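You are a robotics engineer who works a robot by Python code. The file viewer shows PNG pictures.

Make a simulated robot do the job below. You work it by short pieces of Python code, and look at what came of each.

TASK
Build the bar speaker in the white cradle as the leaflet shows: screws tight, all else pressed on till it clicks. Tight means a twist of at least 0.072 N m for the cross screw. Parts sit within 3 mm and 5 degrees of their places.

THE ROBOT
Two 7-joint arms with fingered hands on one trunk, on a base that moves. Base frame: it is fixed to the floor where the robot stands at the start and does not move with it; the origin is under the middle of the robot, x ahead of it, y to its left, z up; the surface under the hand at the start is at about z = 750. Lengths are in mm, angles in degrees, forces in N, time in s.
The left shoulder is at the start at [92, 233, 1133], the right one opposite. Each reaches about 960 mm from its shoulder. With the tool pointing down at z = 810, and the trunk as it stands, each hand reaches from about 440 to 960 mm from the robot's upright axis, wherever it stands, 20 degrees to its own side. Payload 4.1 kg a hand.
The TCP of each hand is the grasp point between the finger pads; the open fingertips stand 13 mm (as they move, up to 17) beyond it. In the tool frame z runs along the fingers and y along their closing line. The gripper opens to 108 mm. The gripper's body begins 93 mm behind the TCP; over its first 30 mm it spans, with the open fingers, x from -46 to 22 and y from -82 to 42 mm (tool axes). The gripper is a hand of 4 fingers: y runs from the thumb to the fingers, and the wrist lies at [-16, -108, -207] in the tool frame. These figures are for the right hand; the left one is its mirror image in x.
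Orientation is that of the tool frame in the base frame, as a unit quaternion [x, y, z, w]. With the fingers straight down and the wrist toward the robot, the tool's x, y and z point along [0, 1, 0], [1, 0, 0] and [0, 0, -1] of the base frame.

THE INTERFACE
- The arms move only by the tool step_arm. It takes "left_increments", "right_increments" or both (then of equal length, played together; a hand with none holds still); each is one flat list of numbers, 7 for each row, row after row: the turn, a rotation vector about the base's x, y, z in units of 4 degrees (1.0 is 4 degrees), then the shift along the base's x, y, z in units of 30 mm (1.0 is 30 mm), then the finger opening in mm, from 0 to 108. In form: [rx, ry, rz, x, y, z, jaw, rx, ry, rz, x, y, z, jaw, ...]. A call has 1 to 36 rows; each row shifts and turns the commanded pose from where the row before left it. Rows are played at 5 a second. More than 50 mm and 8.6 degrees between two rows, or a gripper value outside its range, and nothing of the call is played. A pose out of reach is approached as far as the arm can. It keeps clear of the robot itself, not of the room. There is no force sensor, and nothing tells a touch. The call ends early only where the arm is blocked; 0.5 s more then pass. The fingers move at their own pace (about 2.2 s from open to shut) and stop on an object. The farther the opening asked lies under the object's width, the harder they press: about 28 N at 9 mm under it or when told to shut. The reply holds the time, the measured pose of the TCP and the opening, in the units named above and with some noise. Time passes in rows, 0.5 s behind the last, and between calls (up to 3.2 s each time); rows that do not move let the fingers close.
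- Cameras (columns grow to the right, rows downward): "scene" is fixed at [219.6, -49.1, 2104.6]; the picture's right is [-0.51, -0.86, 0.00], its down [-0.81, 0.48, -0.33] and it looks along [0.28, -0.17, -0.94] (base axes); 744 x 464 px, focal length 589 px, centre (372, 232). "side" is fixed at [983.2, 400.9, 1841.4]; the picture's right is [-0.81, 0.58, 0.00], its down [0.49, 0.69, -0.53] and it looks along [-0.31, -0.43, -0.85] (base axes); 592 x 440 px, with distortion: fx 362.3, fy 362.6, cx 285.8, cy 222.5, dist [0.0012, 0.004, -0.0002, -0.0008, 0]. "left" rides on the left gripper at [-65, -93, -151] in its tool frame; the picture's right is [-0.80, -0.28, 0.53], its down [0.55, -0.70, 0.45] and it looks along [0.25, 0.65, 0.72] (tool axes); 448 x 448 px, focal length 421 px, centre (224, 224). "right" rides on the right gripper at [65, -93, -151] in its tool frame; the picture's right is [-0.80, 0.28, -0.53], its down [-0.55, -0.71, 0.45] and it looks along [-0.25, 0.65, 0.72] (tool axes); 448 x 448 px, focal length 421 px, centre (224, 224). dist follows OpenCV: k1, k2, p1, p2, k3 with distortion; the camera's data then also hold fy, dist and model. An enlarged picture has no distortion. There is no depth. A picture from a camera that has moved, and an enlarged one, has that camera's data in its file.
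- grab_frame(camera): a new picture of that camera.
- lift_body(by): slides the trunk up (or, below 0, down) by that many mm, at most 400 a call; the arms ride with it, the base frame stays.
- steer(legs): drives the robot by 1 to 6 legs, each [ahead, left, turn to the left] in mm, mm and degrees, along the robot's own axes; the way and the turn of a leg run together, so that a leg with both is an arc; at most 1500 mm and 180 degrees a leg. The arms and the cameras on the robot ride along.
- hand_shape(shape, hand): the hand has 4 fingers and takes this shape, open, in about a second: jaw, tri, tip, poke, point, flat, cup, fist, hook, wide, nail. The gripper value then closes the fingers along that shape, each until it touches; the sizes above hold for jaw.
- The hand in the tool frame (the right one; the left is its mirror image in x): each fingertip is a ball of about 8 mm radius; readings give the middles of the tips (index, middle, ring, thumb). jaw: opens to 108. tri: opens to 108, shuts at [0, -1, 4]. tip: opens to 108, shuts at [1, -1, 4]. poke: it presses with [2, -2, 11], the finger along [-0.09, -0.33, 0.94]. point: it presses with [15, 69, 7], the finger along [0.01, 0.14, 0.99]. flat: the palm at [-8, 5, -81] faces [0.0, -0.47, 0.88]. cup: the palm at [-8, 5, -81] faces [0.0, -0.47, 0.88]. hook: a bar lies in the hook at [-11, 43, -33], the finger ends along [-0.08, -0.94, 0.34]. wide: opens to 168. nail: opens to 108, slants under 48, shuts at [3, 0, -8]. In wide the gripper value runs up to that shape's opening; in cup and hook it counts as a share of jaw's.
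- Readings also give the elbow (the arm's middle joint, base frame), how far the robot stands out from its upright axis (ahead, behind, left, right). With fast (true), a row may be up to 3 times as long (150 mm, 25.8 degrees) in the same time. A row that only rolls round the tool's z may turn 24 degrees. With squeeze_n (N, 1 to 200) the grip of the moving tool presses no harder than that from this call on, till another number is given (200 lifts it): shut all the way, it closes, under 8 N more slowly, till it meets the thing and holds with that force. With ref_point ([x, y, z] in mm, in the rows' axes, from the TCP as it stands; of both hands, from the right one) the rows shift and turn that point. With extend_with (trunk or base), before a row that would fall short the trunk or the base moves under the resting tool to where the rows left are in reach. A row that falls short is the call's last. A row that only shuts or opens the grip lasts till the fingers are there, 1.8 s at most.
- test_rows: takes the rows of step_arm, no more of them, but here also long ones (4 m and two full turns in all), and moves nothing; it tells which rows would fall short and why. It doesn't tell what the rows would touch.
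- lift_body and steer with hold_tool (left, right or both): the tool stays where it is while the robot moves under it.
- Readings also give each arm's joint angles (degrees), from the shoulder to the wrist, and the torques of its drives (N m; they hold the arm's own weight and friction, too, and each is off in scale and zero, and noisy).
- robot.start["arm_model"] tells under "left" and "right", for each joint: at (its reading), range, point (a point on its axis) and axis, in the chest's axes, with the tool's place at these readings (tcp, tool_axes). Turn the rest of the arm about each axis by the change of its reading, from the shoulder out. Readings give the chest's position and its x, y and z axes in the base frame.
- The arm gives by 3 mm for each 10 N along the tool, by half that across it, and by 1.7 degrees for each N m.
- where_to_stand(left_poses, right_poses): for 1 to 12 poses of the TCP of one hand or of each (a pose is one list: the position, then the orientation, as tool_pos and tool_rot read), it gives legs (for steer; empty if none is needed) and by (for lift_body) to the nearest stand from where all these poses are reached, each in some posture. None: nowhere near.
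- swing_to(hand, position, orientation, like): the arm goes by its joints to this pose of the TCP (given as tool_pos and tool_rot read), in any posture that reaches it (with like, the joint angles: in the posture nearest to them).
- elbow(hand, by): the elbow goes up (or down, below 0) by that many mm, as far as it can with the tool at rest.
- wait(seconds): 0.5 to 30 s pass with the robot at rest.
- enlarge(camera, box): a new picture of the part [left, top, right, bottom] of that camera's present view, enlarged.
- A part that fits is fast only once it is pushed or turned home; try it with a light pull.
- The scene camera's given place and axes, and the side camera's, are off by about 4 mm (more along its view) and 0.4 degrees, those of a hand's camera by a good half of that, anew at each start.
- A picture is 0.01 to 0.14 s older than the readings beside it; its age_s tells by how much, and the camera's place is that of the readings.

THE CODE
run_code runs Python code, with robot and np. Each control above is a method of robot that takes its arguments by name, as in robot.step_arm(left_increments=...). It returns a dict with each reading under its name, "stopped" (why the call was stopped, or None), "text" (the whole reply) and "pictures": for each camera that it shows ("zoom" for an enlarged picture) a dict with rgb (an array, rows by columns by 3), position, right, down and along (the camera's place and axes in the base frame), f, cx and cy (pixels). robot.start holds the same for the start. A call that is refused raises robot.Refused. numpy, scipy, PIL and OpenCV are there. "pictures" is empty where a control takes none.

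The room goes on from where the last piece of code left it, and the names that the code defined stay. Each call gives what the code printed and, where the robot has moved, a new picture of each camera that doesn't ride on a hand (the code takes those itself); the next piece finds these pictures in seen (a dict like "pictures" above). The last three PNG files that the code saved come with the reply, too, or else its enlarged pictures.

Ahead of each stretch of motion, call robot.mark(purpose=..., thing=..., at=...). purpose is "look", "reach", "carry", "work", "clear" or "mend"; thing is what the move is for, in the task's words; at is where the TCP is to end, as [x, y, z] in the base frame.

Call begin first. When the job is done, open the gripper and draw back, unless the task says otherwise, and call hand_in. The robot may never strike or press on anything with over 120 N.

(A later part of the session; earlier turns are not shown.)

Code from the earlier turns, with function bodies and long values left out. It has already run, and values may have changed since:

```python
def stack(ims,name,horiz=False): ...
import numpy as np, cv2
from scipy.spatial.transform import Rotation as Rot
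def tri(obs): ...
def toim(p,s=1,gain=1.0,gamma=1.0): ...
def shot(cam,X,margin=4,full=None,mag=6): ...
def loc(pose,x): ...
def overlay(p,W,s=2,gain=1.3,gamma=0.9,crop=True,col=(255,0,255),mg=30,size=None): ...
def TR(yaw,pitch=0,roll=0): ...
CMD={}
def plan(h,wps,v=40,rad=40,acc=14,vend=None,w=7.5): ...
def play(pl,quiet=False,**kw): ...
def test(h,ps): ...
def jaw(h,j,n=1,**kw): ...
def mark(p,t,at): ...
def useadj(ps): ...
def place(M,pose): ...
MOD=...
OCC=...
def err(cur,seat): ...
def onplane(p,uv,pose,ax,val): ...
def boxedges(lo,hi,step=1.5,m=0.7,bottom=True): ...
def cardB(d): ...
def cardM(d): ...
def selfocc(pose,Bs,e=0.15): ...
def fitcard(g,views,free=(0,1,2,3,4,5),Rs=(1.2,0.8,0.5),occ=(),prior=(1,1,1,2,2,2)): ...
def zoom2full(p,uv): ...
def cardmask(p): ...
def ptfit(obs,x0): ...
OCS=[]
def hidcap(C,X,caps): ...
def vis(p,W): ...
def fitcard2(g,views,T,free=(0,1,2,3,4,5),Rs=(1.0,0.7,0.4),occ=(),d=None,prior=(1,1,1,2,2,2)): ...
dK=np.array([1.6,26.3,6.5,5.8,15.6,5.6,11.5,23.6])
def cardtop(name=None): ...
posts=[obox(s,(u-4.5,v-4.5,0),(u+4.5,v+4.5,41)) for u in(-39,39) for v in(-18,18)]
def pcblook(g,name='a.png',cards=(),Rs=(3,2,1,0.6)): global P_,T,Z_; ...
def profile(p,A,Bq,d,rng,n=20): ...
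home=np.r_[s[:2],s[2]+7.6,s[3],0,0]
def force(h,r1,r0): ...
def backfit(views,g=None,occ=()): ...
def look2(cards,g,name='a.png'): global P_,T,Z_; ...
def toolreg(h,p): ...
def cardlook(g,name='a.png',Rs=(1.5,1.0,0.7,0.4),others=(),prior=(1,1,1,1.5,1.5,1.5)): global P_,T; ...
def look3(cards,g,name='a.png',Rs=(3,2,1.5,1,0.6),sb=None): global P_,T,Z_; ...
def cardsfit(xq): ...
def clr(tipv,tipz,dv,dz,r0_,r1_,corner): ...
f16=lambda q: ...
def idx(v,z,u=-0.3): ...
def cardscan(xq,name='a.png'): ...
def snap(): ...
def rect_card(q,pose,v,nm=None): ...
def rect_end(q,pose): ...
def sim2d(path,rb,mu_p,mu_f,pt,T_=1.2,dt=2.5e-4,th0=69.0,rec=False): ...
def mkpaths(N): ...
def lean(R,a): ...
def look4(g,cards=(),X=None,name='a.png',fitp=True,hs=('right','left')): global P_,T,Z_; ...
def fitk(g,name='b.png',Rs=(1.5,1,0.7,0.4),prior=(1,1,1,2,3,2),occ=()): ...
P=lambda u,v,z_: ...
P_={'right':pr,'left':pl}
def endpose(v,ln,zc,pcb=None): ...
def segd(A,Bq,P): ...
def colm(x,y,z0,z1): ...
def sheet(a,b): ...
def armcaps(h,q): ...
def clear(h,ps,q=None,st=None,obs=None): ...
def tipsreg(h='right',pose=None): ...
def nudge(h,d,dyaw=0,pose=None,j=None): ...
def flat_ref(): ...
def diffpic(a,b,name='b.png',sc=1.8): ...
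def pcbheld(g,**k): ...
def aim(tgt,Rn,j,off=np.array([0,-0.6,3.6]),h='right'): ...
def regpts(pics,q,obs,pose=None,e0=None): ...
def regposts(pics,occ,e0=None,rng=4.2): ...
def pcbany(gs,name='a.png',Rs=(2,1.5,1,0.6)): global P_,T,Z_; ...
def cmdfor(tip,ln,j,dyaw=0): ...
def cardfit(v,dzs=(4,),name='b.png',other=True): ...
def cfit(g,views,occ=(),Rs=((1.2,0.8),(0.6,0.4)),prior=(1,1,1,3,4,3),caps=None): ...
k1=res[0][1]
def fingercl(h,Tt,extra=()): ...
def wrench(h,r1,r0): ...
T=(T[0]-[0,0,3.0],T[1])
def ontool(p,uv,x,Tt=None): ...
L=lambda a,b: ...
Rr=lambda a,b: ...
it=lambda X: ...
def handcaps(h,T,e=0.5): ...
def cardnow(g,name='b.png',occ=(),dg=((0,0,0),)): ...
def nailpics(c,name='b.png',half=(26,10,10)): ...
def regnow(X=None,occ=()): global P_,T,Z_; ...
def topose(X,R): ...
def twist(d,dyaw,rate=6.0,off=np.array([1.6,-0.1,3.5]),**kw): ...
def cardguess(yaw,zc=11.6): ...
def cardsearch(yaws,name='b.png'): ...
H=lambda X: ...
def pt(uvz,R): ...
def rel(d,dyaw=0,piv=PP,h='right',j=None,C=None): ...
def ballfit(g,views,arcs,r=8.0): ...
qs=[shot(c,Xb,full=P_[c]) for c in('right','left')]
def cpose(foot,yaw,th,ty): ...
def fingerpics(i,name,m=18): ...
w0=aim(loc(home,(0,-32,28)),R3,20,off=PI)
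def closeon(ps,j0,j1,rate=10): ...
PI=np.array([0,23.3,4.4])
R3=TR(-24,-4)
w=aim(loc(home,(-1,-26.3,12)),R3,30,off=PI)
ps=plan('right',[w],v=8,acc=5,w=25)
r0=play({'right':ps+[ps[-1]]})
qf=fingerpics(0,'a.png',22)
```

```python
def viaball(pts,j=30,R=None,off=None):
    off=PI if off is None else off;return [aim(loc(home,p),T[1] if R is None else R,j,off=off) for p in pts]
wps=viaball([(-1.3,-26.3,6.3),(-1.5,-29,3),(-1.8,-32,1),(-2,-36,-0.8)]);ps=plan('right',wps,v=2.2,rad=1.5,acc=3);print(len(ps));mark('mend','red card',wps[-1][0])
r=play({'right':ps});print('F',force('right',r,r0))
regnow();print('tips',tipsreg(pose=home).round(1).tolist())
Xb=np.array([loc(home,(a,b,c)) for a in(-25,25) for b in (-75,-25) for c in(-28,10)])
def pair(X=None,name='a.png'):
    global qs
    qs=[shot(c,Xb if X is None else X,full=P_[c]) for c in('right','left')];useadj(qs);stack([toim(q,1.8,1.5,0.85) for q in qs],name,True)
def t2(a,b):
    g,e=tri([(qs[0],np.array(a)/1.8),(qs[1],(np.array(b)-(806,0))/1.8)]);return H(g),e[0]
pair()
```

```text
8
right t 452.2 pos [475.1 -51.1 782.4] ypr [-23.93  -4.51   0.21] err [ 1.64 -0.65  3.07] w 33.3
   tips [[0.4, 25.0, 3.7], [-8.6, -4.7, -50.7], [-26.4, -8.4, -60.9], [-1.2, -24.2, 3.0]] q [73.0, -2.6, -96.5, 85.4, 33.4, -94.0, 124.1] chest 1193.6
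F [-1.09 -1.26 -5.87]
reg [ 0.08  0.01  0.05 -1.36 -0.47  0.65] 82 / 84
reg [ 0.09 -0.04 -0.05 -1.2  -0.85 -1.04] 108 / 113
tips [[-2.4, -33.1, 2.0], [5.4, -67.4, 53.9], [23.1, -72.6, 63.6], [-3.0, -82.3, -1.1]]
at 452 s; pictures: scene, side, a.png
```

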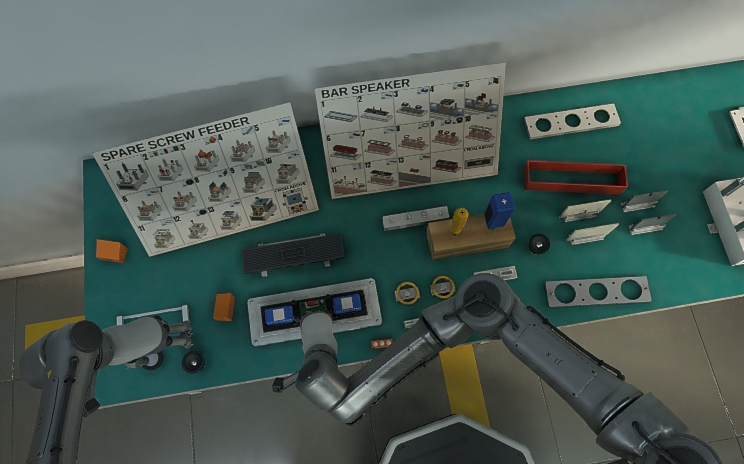

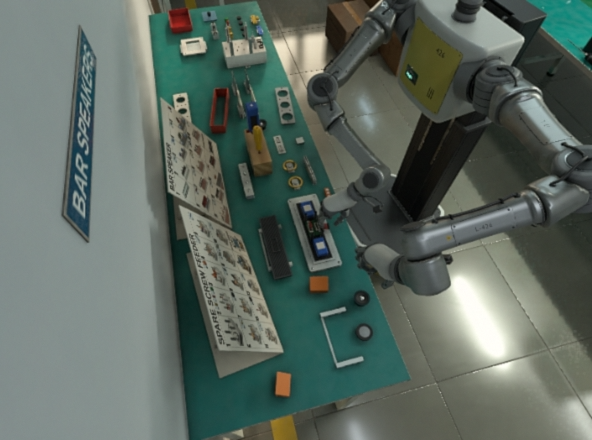

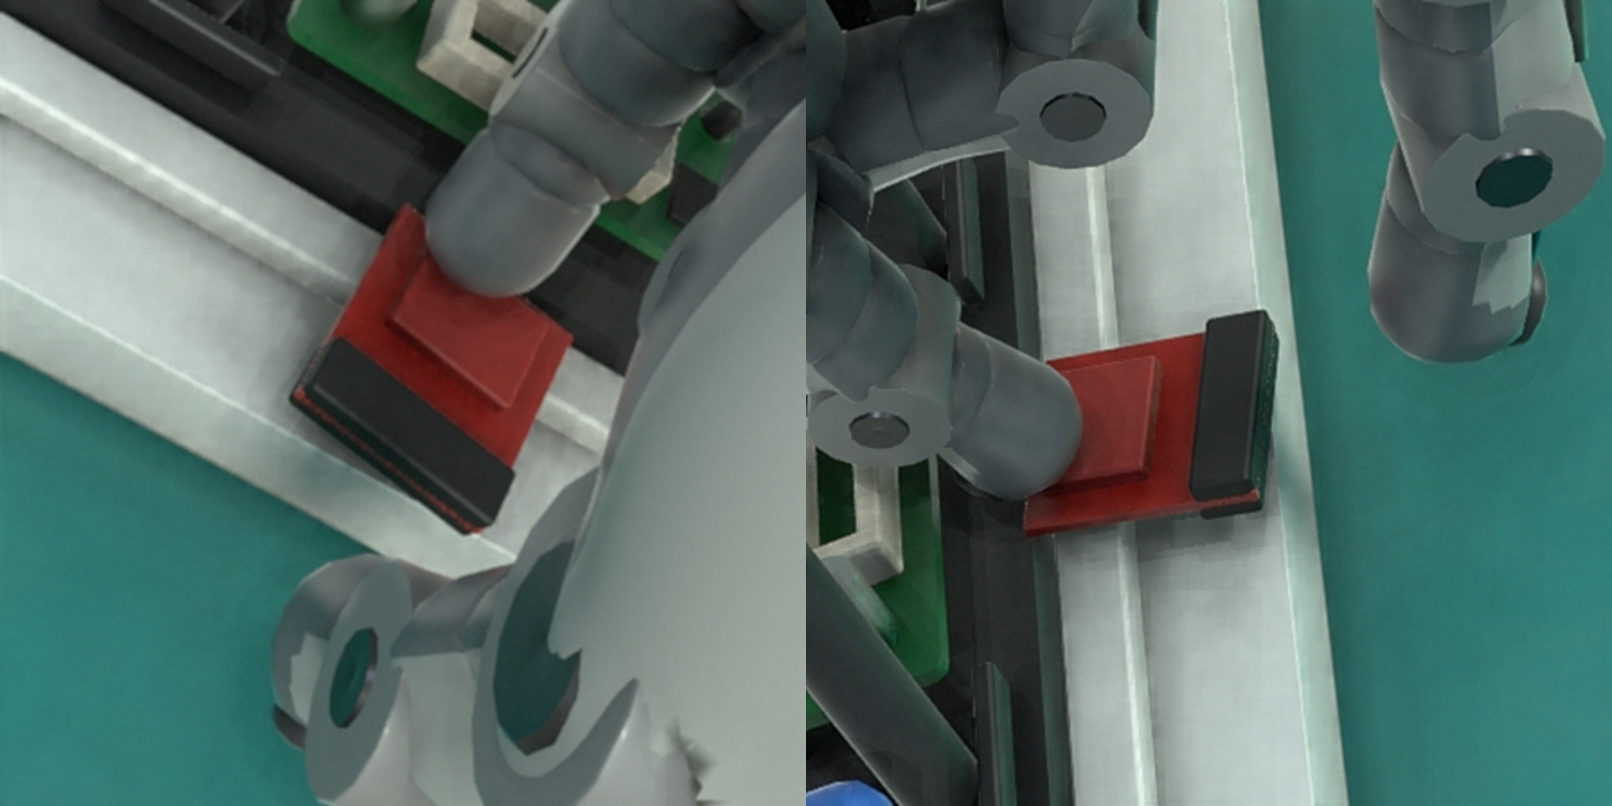

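```python
def cardsearch(gs,name='b.png'):
    res=[]
    for g in gs:
        n,x=cfit(g,qs,list(posts),Rs=((2,1.2),(0.8,0.5)),prior=(3,3,3,8,8,8));res.append((sum(n),x))
    res.sort(key=lambda a:-a[0])
    for n,x in res[:3]:print(n,err(x,home))
    x=res[0][1];OCC[:]=selfocc(x,cardB(dK));stack([overlay(q,place(MOD['card'],x),s=1.8,crop=False,gain=1.8) for q in qs],name,True);OCC[:]=[];OCS[:]=[]
    print('corners',H(loc(x,np.array([(-12,0,0),(12,0,0),(12,0,26.2),(-12,0,26.2)]))).round(1).tolist(),'tips in card',tipsreg(pose=x)[[0,3]].round(1).tolist());return x
print(t2((410,204),(1026,530)),t2((503,405),(1158,357)),t2((385,319),(1148,472)))
k2=cardsearch([cpose((-4.5,fv,fz),y,th,0) for fv in(-55,-57) for fz,th in((-9,0),(-11,6)) for y in(-6,-11)])
```

```text
(array([ -8.83, -29.85,  -6.5 ]), np.float64(0.1680760878356895)) (array([  7.23, -47.1 ,  -5.57]), np.float64(0.12038718304774546)) (array([ -7.89, -44.64,  -6.11]), np.float64(0.12199253551680546))
151 [ -1.25 -56.43 -10.72  -8.35 -82.64   1.1 ]
123 [ -3.42 -55.75 -11.31  -1.77 -79.67   7.72]
111 [ -5.88 -55.35 -11.22  -1.27 -80.62   8.51]
corners [[-13.1, -54.6, -10.6], [10.6, -58.3, -10.9], [14.7, -32.7, -7.5], [-9.0, -28.9, -7.2]] tips in card [[-5.0, -9.6, 24.2], [2.2, -12.8, -24.4]]
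at 452 s; pictures: b.png
```

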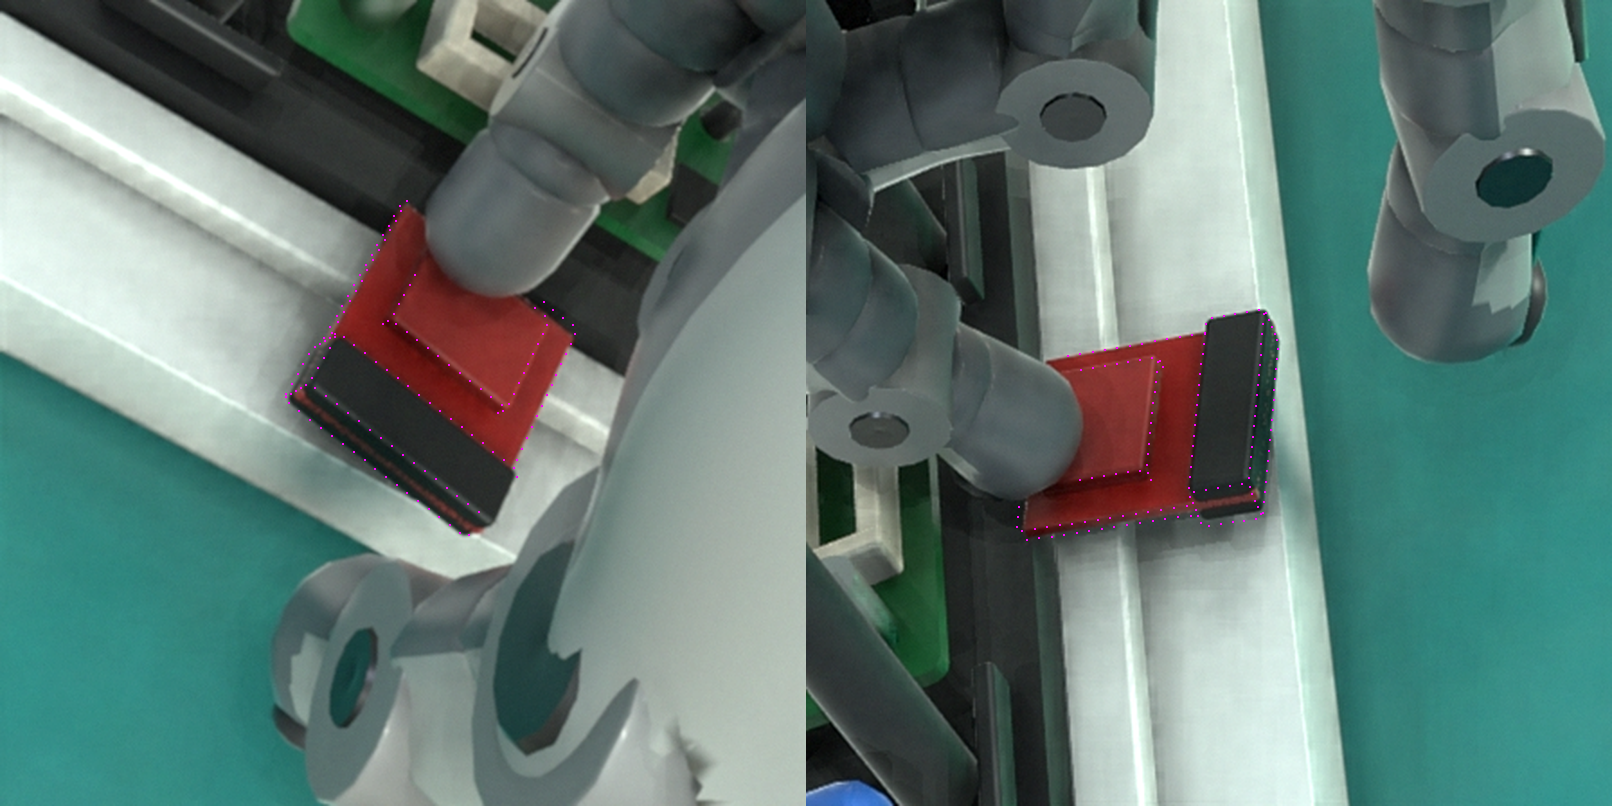

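```python
wps=[rel((0.5,-5,-0.6),piv=PI),rel((1,-10,-3),piv=PI)];ps=plan('right',wps,v=2.2,rad=1.5,acc=3);print(len(ps));mark('mend','red card',wps[-1][0])
r=play({'right':ps});print('F',force('right',r,r0))
regnow();print('tips',tipsreg(pose=home).round(1).tolist());pair()
k2=cardsearch([cpose((-3,fv,fz),y,th,0) for fv in(-62,-65,-68) for fz,th in((-13,0),(-13,8)) for y in(0,-8)])
```

```text
5
right t 453.6 pos [464.6 -47.5 777.1] ypr [-23.92  -4.16  -0.11] err [0.82 0.23 0.77] w 31.5
   tips [[-0.2, 21.1, 3.9], [-8.6, -4.7, -50.7], [-26.4, -8.4, -60.9], [-1.2, -24.2, 3.0]] q [72.4, -3.1, -96.7, 86.1, 33.4, -95.0, 124.6] chest 1193.6
F [ 0.2   0.45 -2.75]
reg [ 0.09  0.01 -0.   -2.73 -0.35  0.52] 81 / 82
reg [ 0.09 -0.06 -0.06 -1.15 -0.45 -0.84] 113 / 117
tips [[-1.3, -49.0, -2.9], [5.7, -78.8, 49.7], [23.3, -84.0, 59.7], [-2.3, -94.2, -5.2]]
185 [ -2.32 -69.19 -13.63  -7.94 -87.94   1.74]
179 [ -2.29 -69.13 -13.77  -8.61 -87.55   1.06]
170 [ -2.16 -69.   -14.05 -10.23 -87.23  -0.56]
corners [[-14.2, -67.3, -13.4], [9.5, -71.1, -13.9], [13.7, -45.2, -12.9], [-10.0, -41.4, -12.5]] tips in card [[-2.4, -9.9, 20.5], [3.8, -9.4, -24.4]]
at 454 s; pictures: scene, side, a.png, b.png
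```

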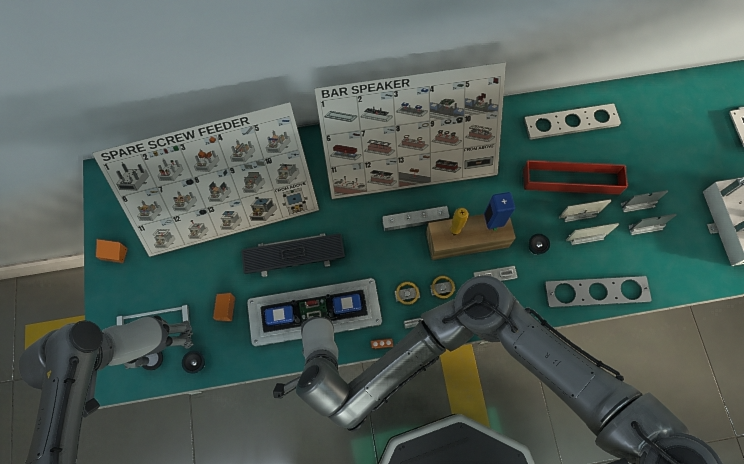

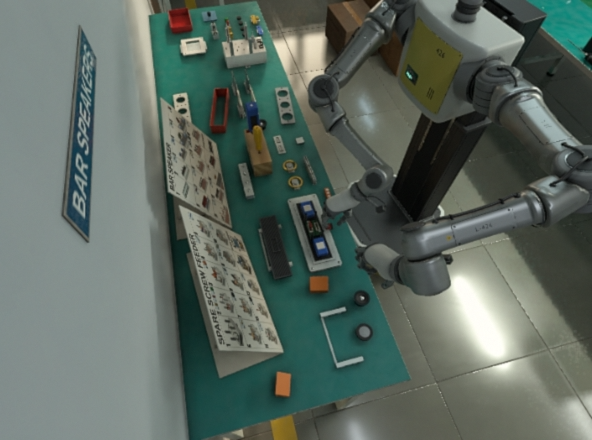

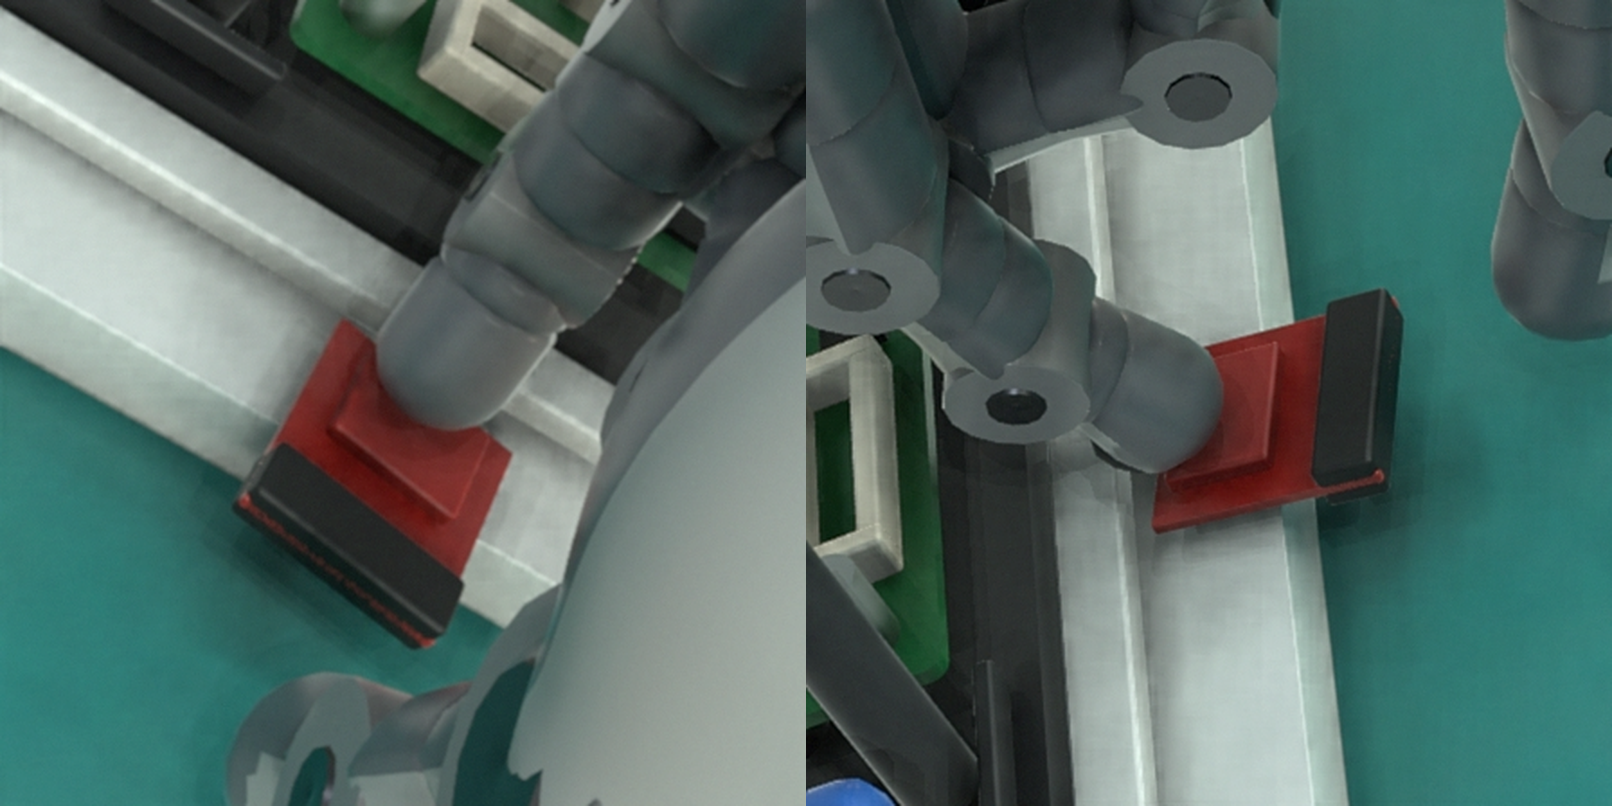

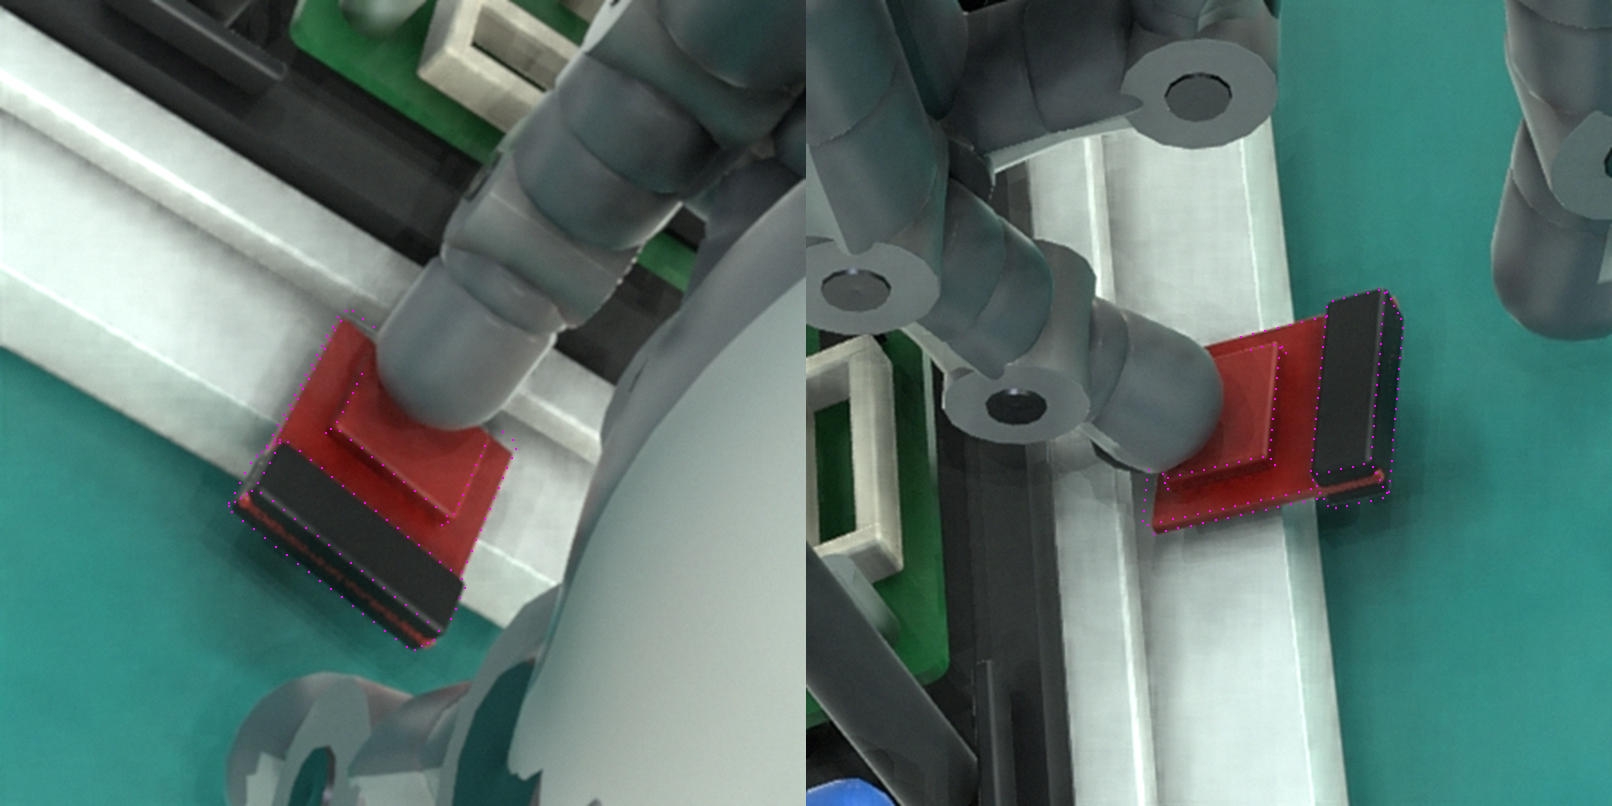

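```python
wps=[rel((0,-0.8,0.3),piv=PI),rel((0,-0.8,11),piv=PI)];ps=plan('right',wps,v=1.4,rad=0.3,acc=3);print(len(ps));mark('mend','red card',wps[-1][0])
r0=play({'right':ps})
regnow();print('tips',tipsreg(pose=home).round(1).tolist());pair()
k2=cardsearch([cpose((-2.3,-55-11.9/np.tan(np.radians(th))-2.9*np.sin(np.radians(th)),-27.7+2.9*np.cos(np.radians(th))),y,th,0) for th in(35,42,50,58) for y in(-3,-8)])
```

```text
9
right t 456.0 pos [463.7 -47.6 787.7] ypr [-23.76  -4.01  -0.15] err [ 0.66 -0.16  0.37] w 33.2
   tips [[0.0, 23.6, 4.5], [-8.6, -4.7, -50.7], [-26.4, -8.4, -60.9], [-1.2, -24.2, 3.0]] q [72.9, -2.6, -95.5, 87.5, 33.8, -96.3, 124.2] chest 1193.6
reg [ 0.07  0.01  0.04 -2.35 -1.19  0.63] 80 / 82
reg [ 0.09 -0.06 -0.05 -1.18 -0.61 -0.88] 109 / 113
tips [[-1.0, -46.9, 7.7], [6.0, -79.2, 60.9], [23.6, -84.4, 70.9], [-1.9, -94.7, 6.0]]
237 [ -2.04 -67.24 -27.2    0.4  -38.15   0.67]
233 [ -2.   -67.22 -27.25   0.37 -38.09   0.61]
207 [ -2.09 -67.27 -27.11   0.39 -38.23   0.72]
corners [[-14.0, -67.3, -27.1], [10.0, -67.2, -27.3], [10.1, -51.0, -6.7], [-13.9, -51.1, -6.5]] tips in card [[0.7, -5.6, 40.0], [-0.3, -42.1, 9.1]]
at 456 s; pictures: scene, side, a.png, b.png
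```

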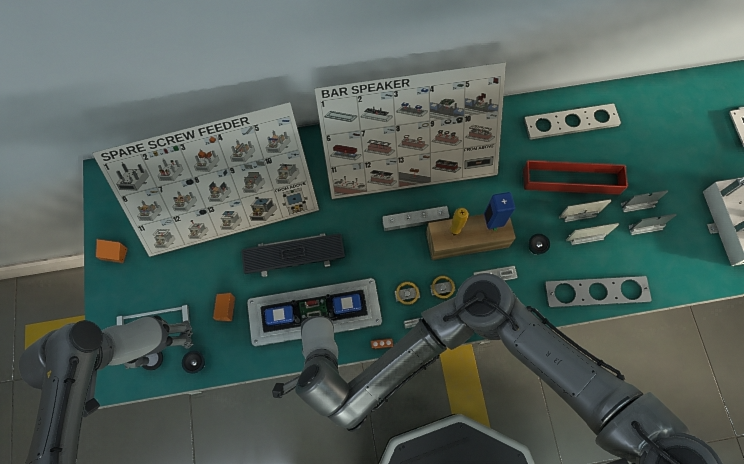

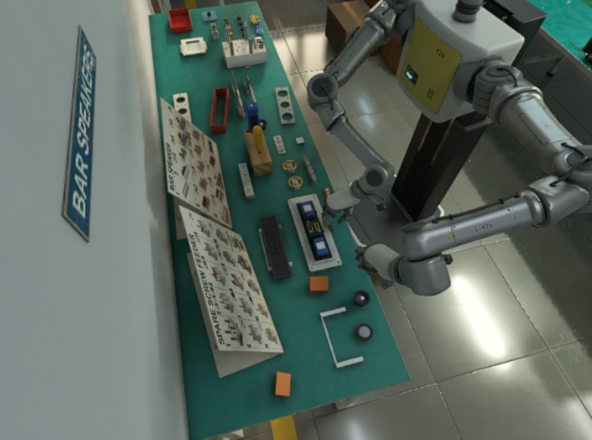

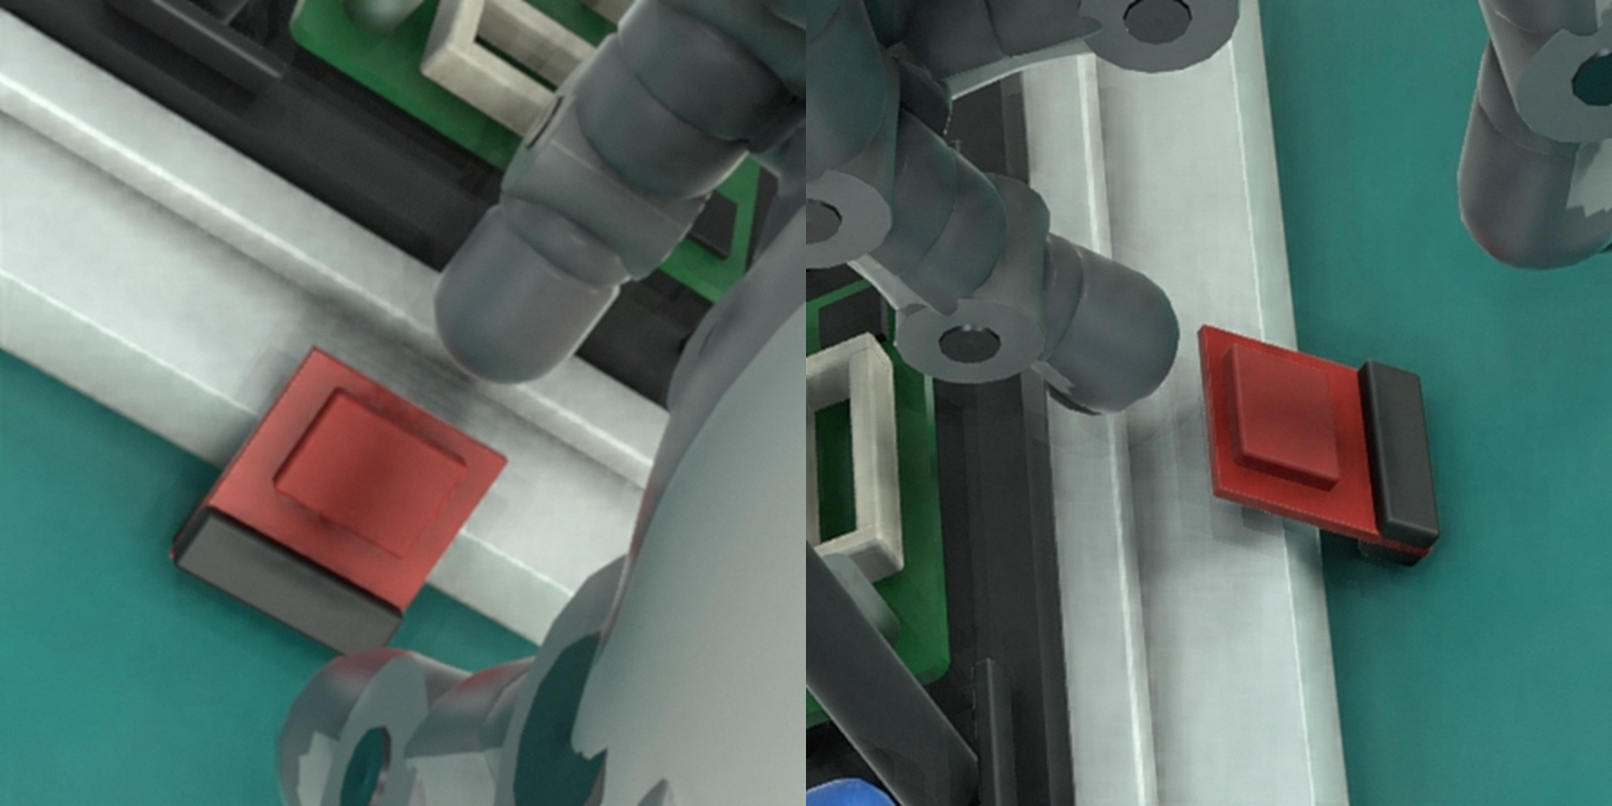

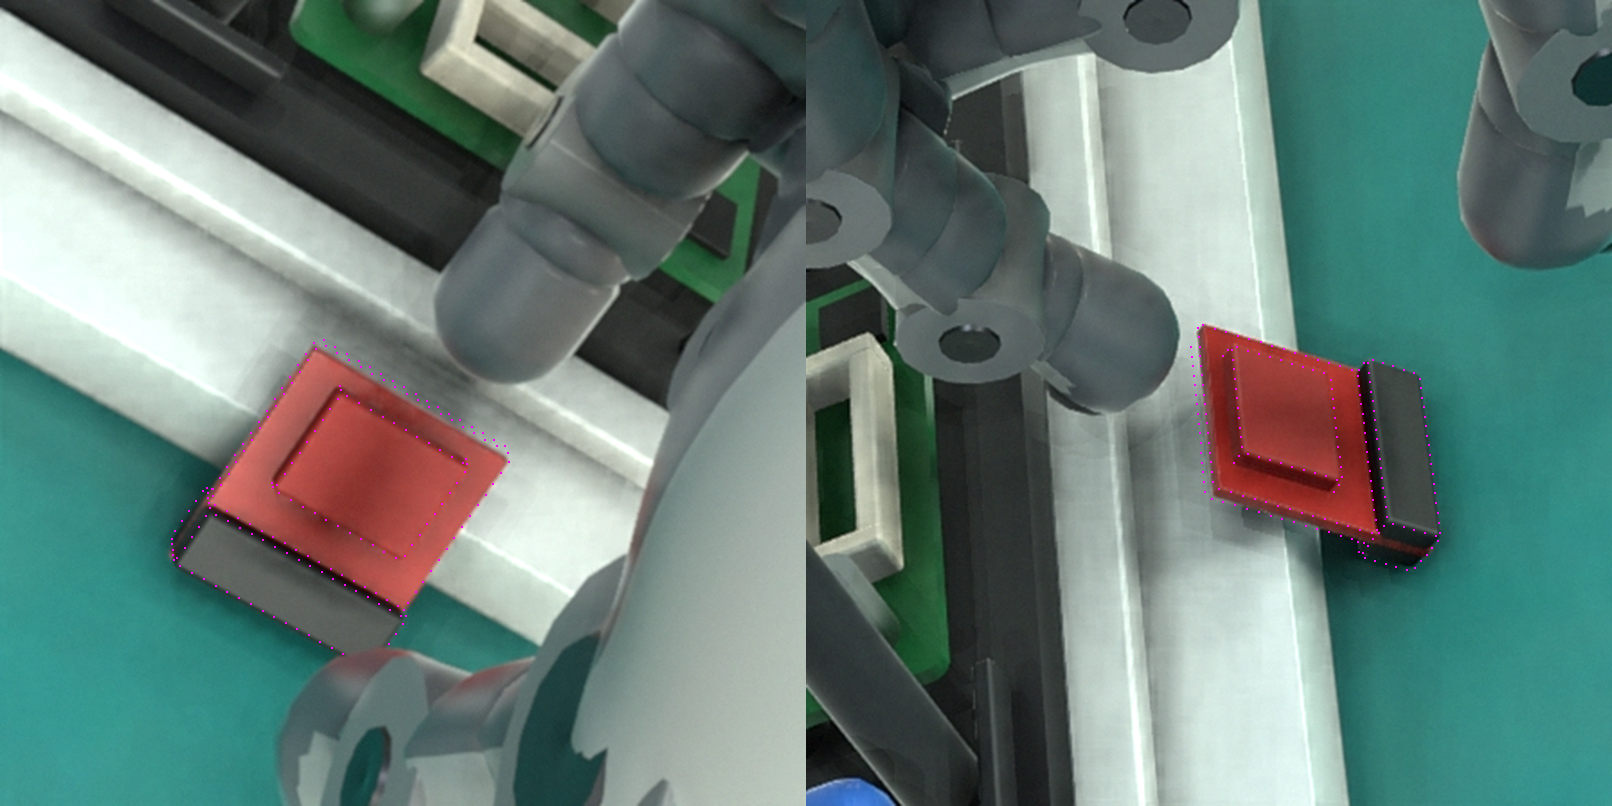

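```python
PI=np.array([0.7,14,4.3])
wps=viaball([(-2,-43,4),(-2,-42.7,-5.2),(-2,-48,-3.2),(-2,-53,-2.6),(-2,-56.3,-4)],j=12)
ps=plan('right',wps[:1],v=3,acc=3);ps=[(p[0],p[1],12) for p in ps]+[wps[0]]
C0=CMD['right'];CMD['right']=wps[0];ps+=plan('right',wps[1:],v=2.2,rad=[0.3,2,2],acc=3);CMD['right']=C0;print(len(ps));mark('mend','red card',wps[-1][0])
r0=play({'right':ps})
regnow();print('tips',tipsreg(pose=home).round(1).tolist());pair()
k2=cardsearch([cpose((-2,-68,-28.5),0,90,0),cpose((-2,-67.6,-28),0,75,0),k2])
```

```text
17
right t 459.7 pos [462.9 -47.5 777.4] ypr [-23.92  -4.01  -0.15] err [-0.28  0.13  1.31] w 11.3
   tips [[1.2, 13.3, 3.5], [-9.9, -4.1, -49.9], [-26.4, -8.6, -58.4], [0.3, -14.7, 3.1]] q [72.2, -3.1, -96.7, 86.2, 33.3, -95.1, 124.6] chest 1193.9
reg [ 0.08  0.03  0.01 -1.6  -1.36  0.23] 80 / 82
reg [ 0.09 -0.06 -0.05 -1.17 -0.76 -1.03] 109 / 116
tips [[-2.4, -57.3, -3.3], [7.6, -78.8, 48.8], [23.9, -84.6, 57.0], [-2.7, -85.3, -4.8]]
219 [ -1.77 -67.77 -28.27  -0.1    0.51  -0.94]
61 [  2.19 -64.92 -33.87  -1.02 -10.29  -2.61]
53 [ -2.33 -66.7  -26.45  -1.06 -30.67  -1.34]
corners [[-13.8, -67.8, -28.5], [10.2, -67.8, -28.1], [9.8, -68.0, -1.9], [-14.2, -68.0, -2.3]] tips in card [[-0.2, 10.7, 24.9], [-0.5, -17.3, 23.6]]
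at 460 s; pictures: scene, side, a.png, b.png
```

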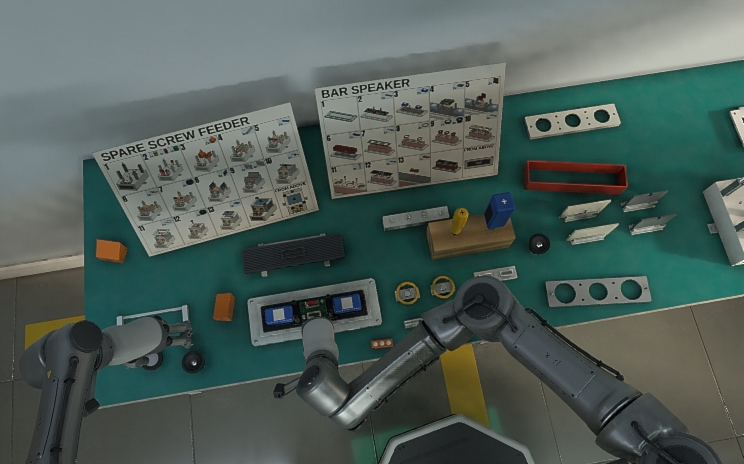

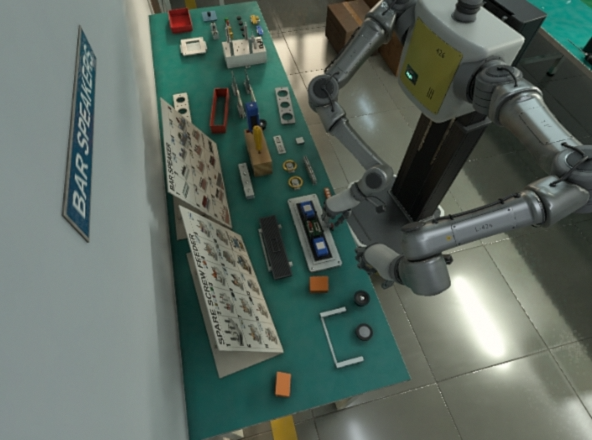

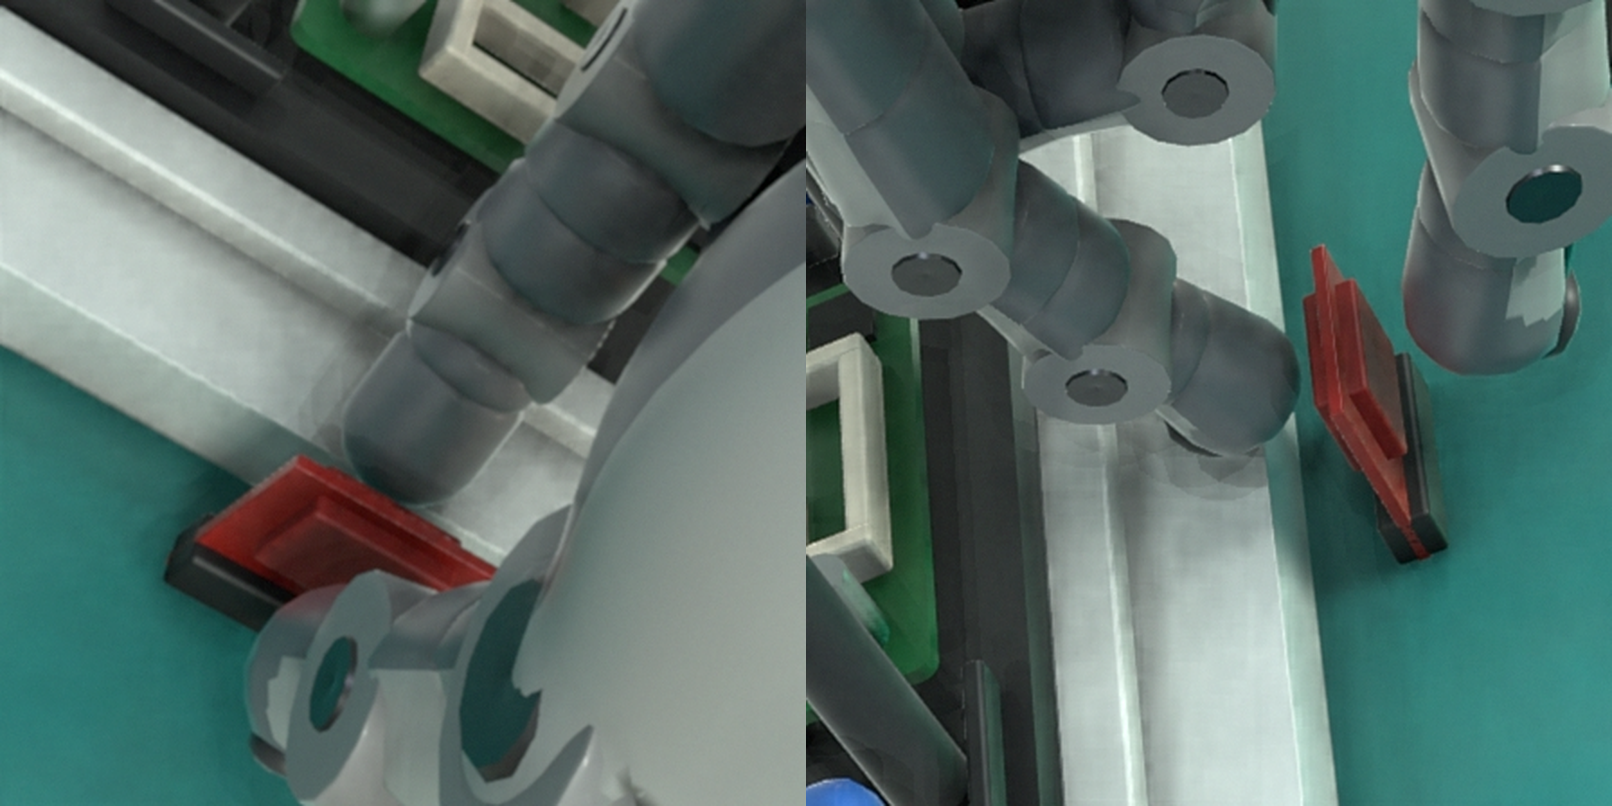

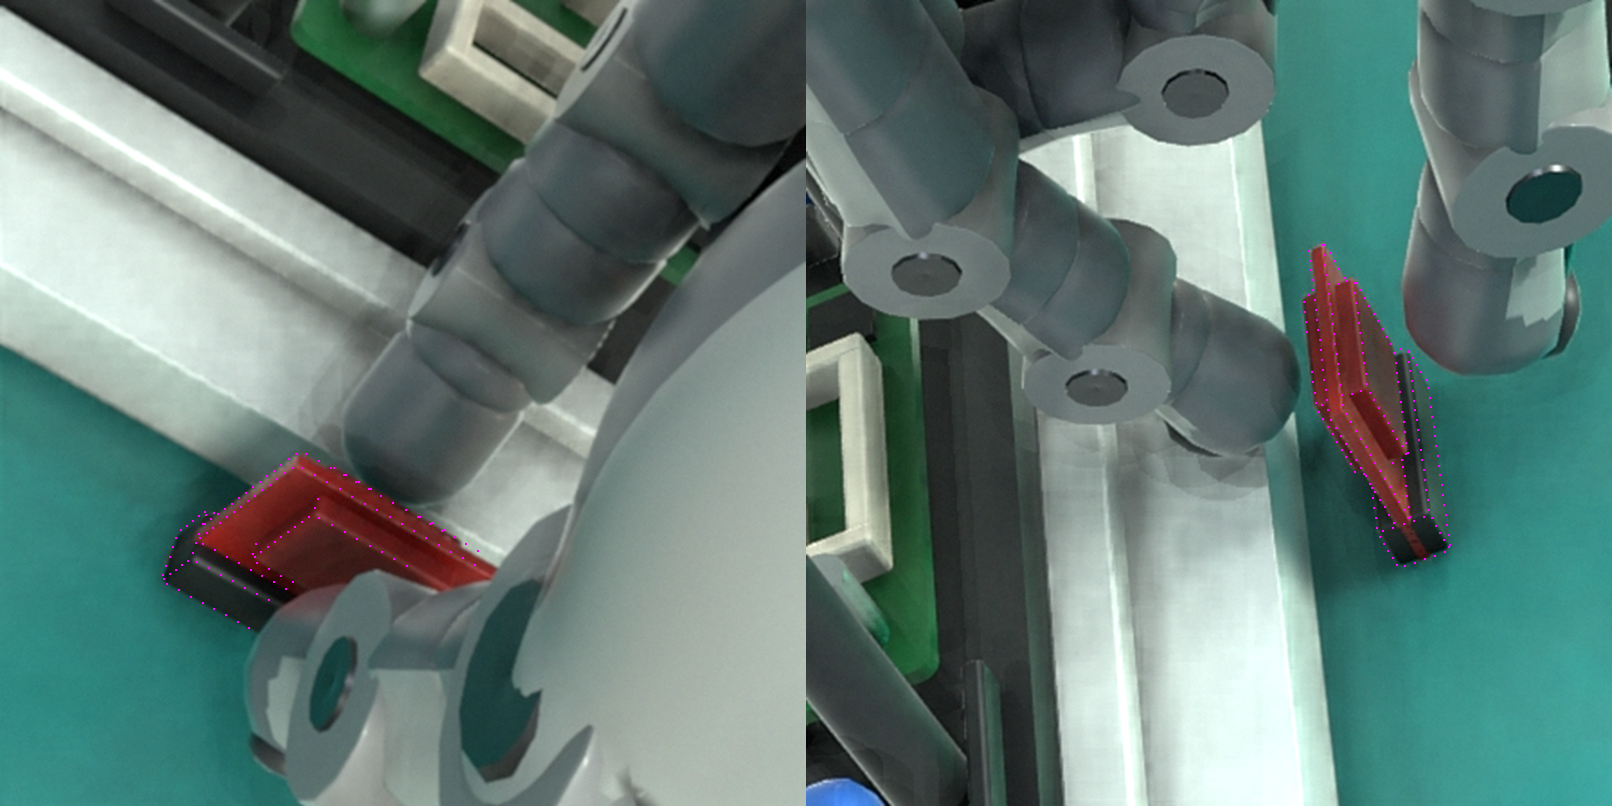

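```python
PC=np.array([0.6,-0.5,3.6])
X,R,J=rel((0.3,2.5,-2.7),piv=PC);R4=R@Rot.from_rotvec(np.radians([1.8,0,0])).as_matrix();X=X+R@PC-R4@PC
mark('reach','red card',X);ps=plan('right',[(X,R4,12)],v=1.5,acc=3);r=play({'right':ps},quiet=True)
r=jaw('right',0,1,squeeze_n=3)
regnow();pair();k2=cardsearch([k2])
```

```text
right t 462.1 pos [466.2 -49.  775.6] ypr [-23.92  -2.35  -0.16] err [ 0.7  -0.13  2.22] w 0.5
   tips [[0.7, 7.7, 4.9], [-9.6, -4.3, -55.3], [-27.0, -6.7, -62.3], [1.8, -9.9, 4.2]] q [72.1, -2.7, -95.9, 85.6, 34.2, -93.9, 123.5] chest 1193.9
reg [ 0.08  0.02  0.01 -1.35 -1.3   0.28] 81 / 83
reg [ 0.09 -0.05 -0.05 -1.14 -0.73 -1.09] 107 / 114
131 [ -2.15 -67.96 -27.93  -0.72  -2.    -0.8 ]
corners [[-14.1, -67.8, -28.1], [9.8, -68.1, -27.8], [9.5, -67.2, -1.6], [-14.5, -66.9, -1.9]] tips in card [[0.1, 7.5, 20.9], [-1.5, -10.1, 20.3]]
at 462 s; pictures: scene, side, a.png, b.png
```

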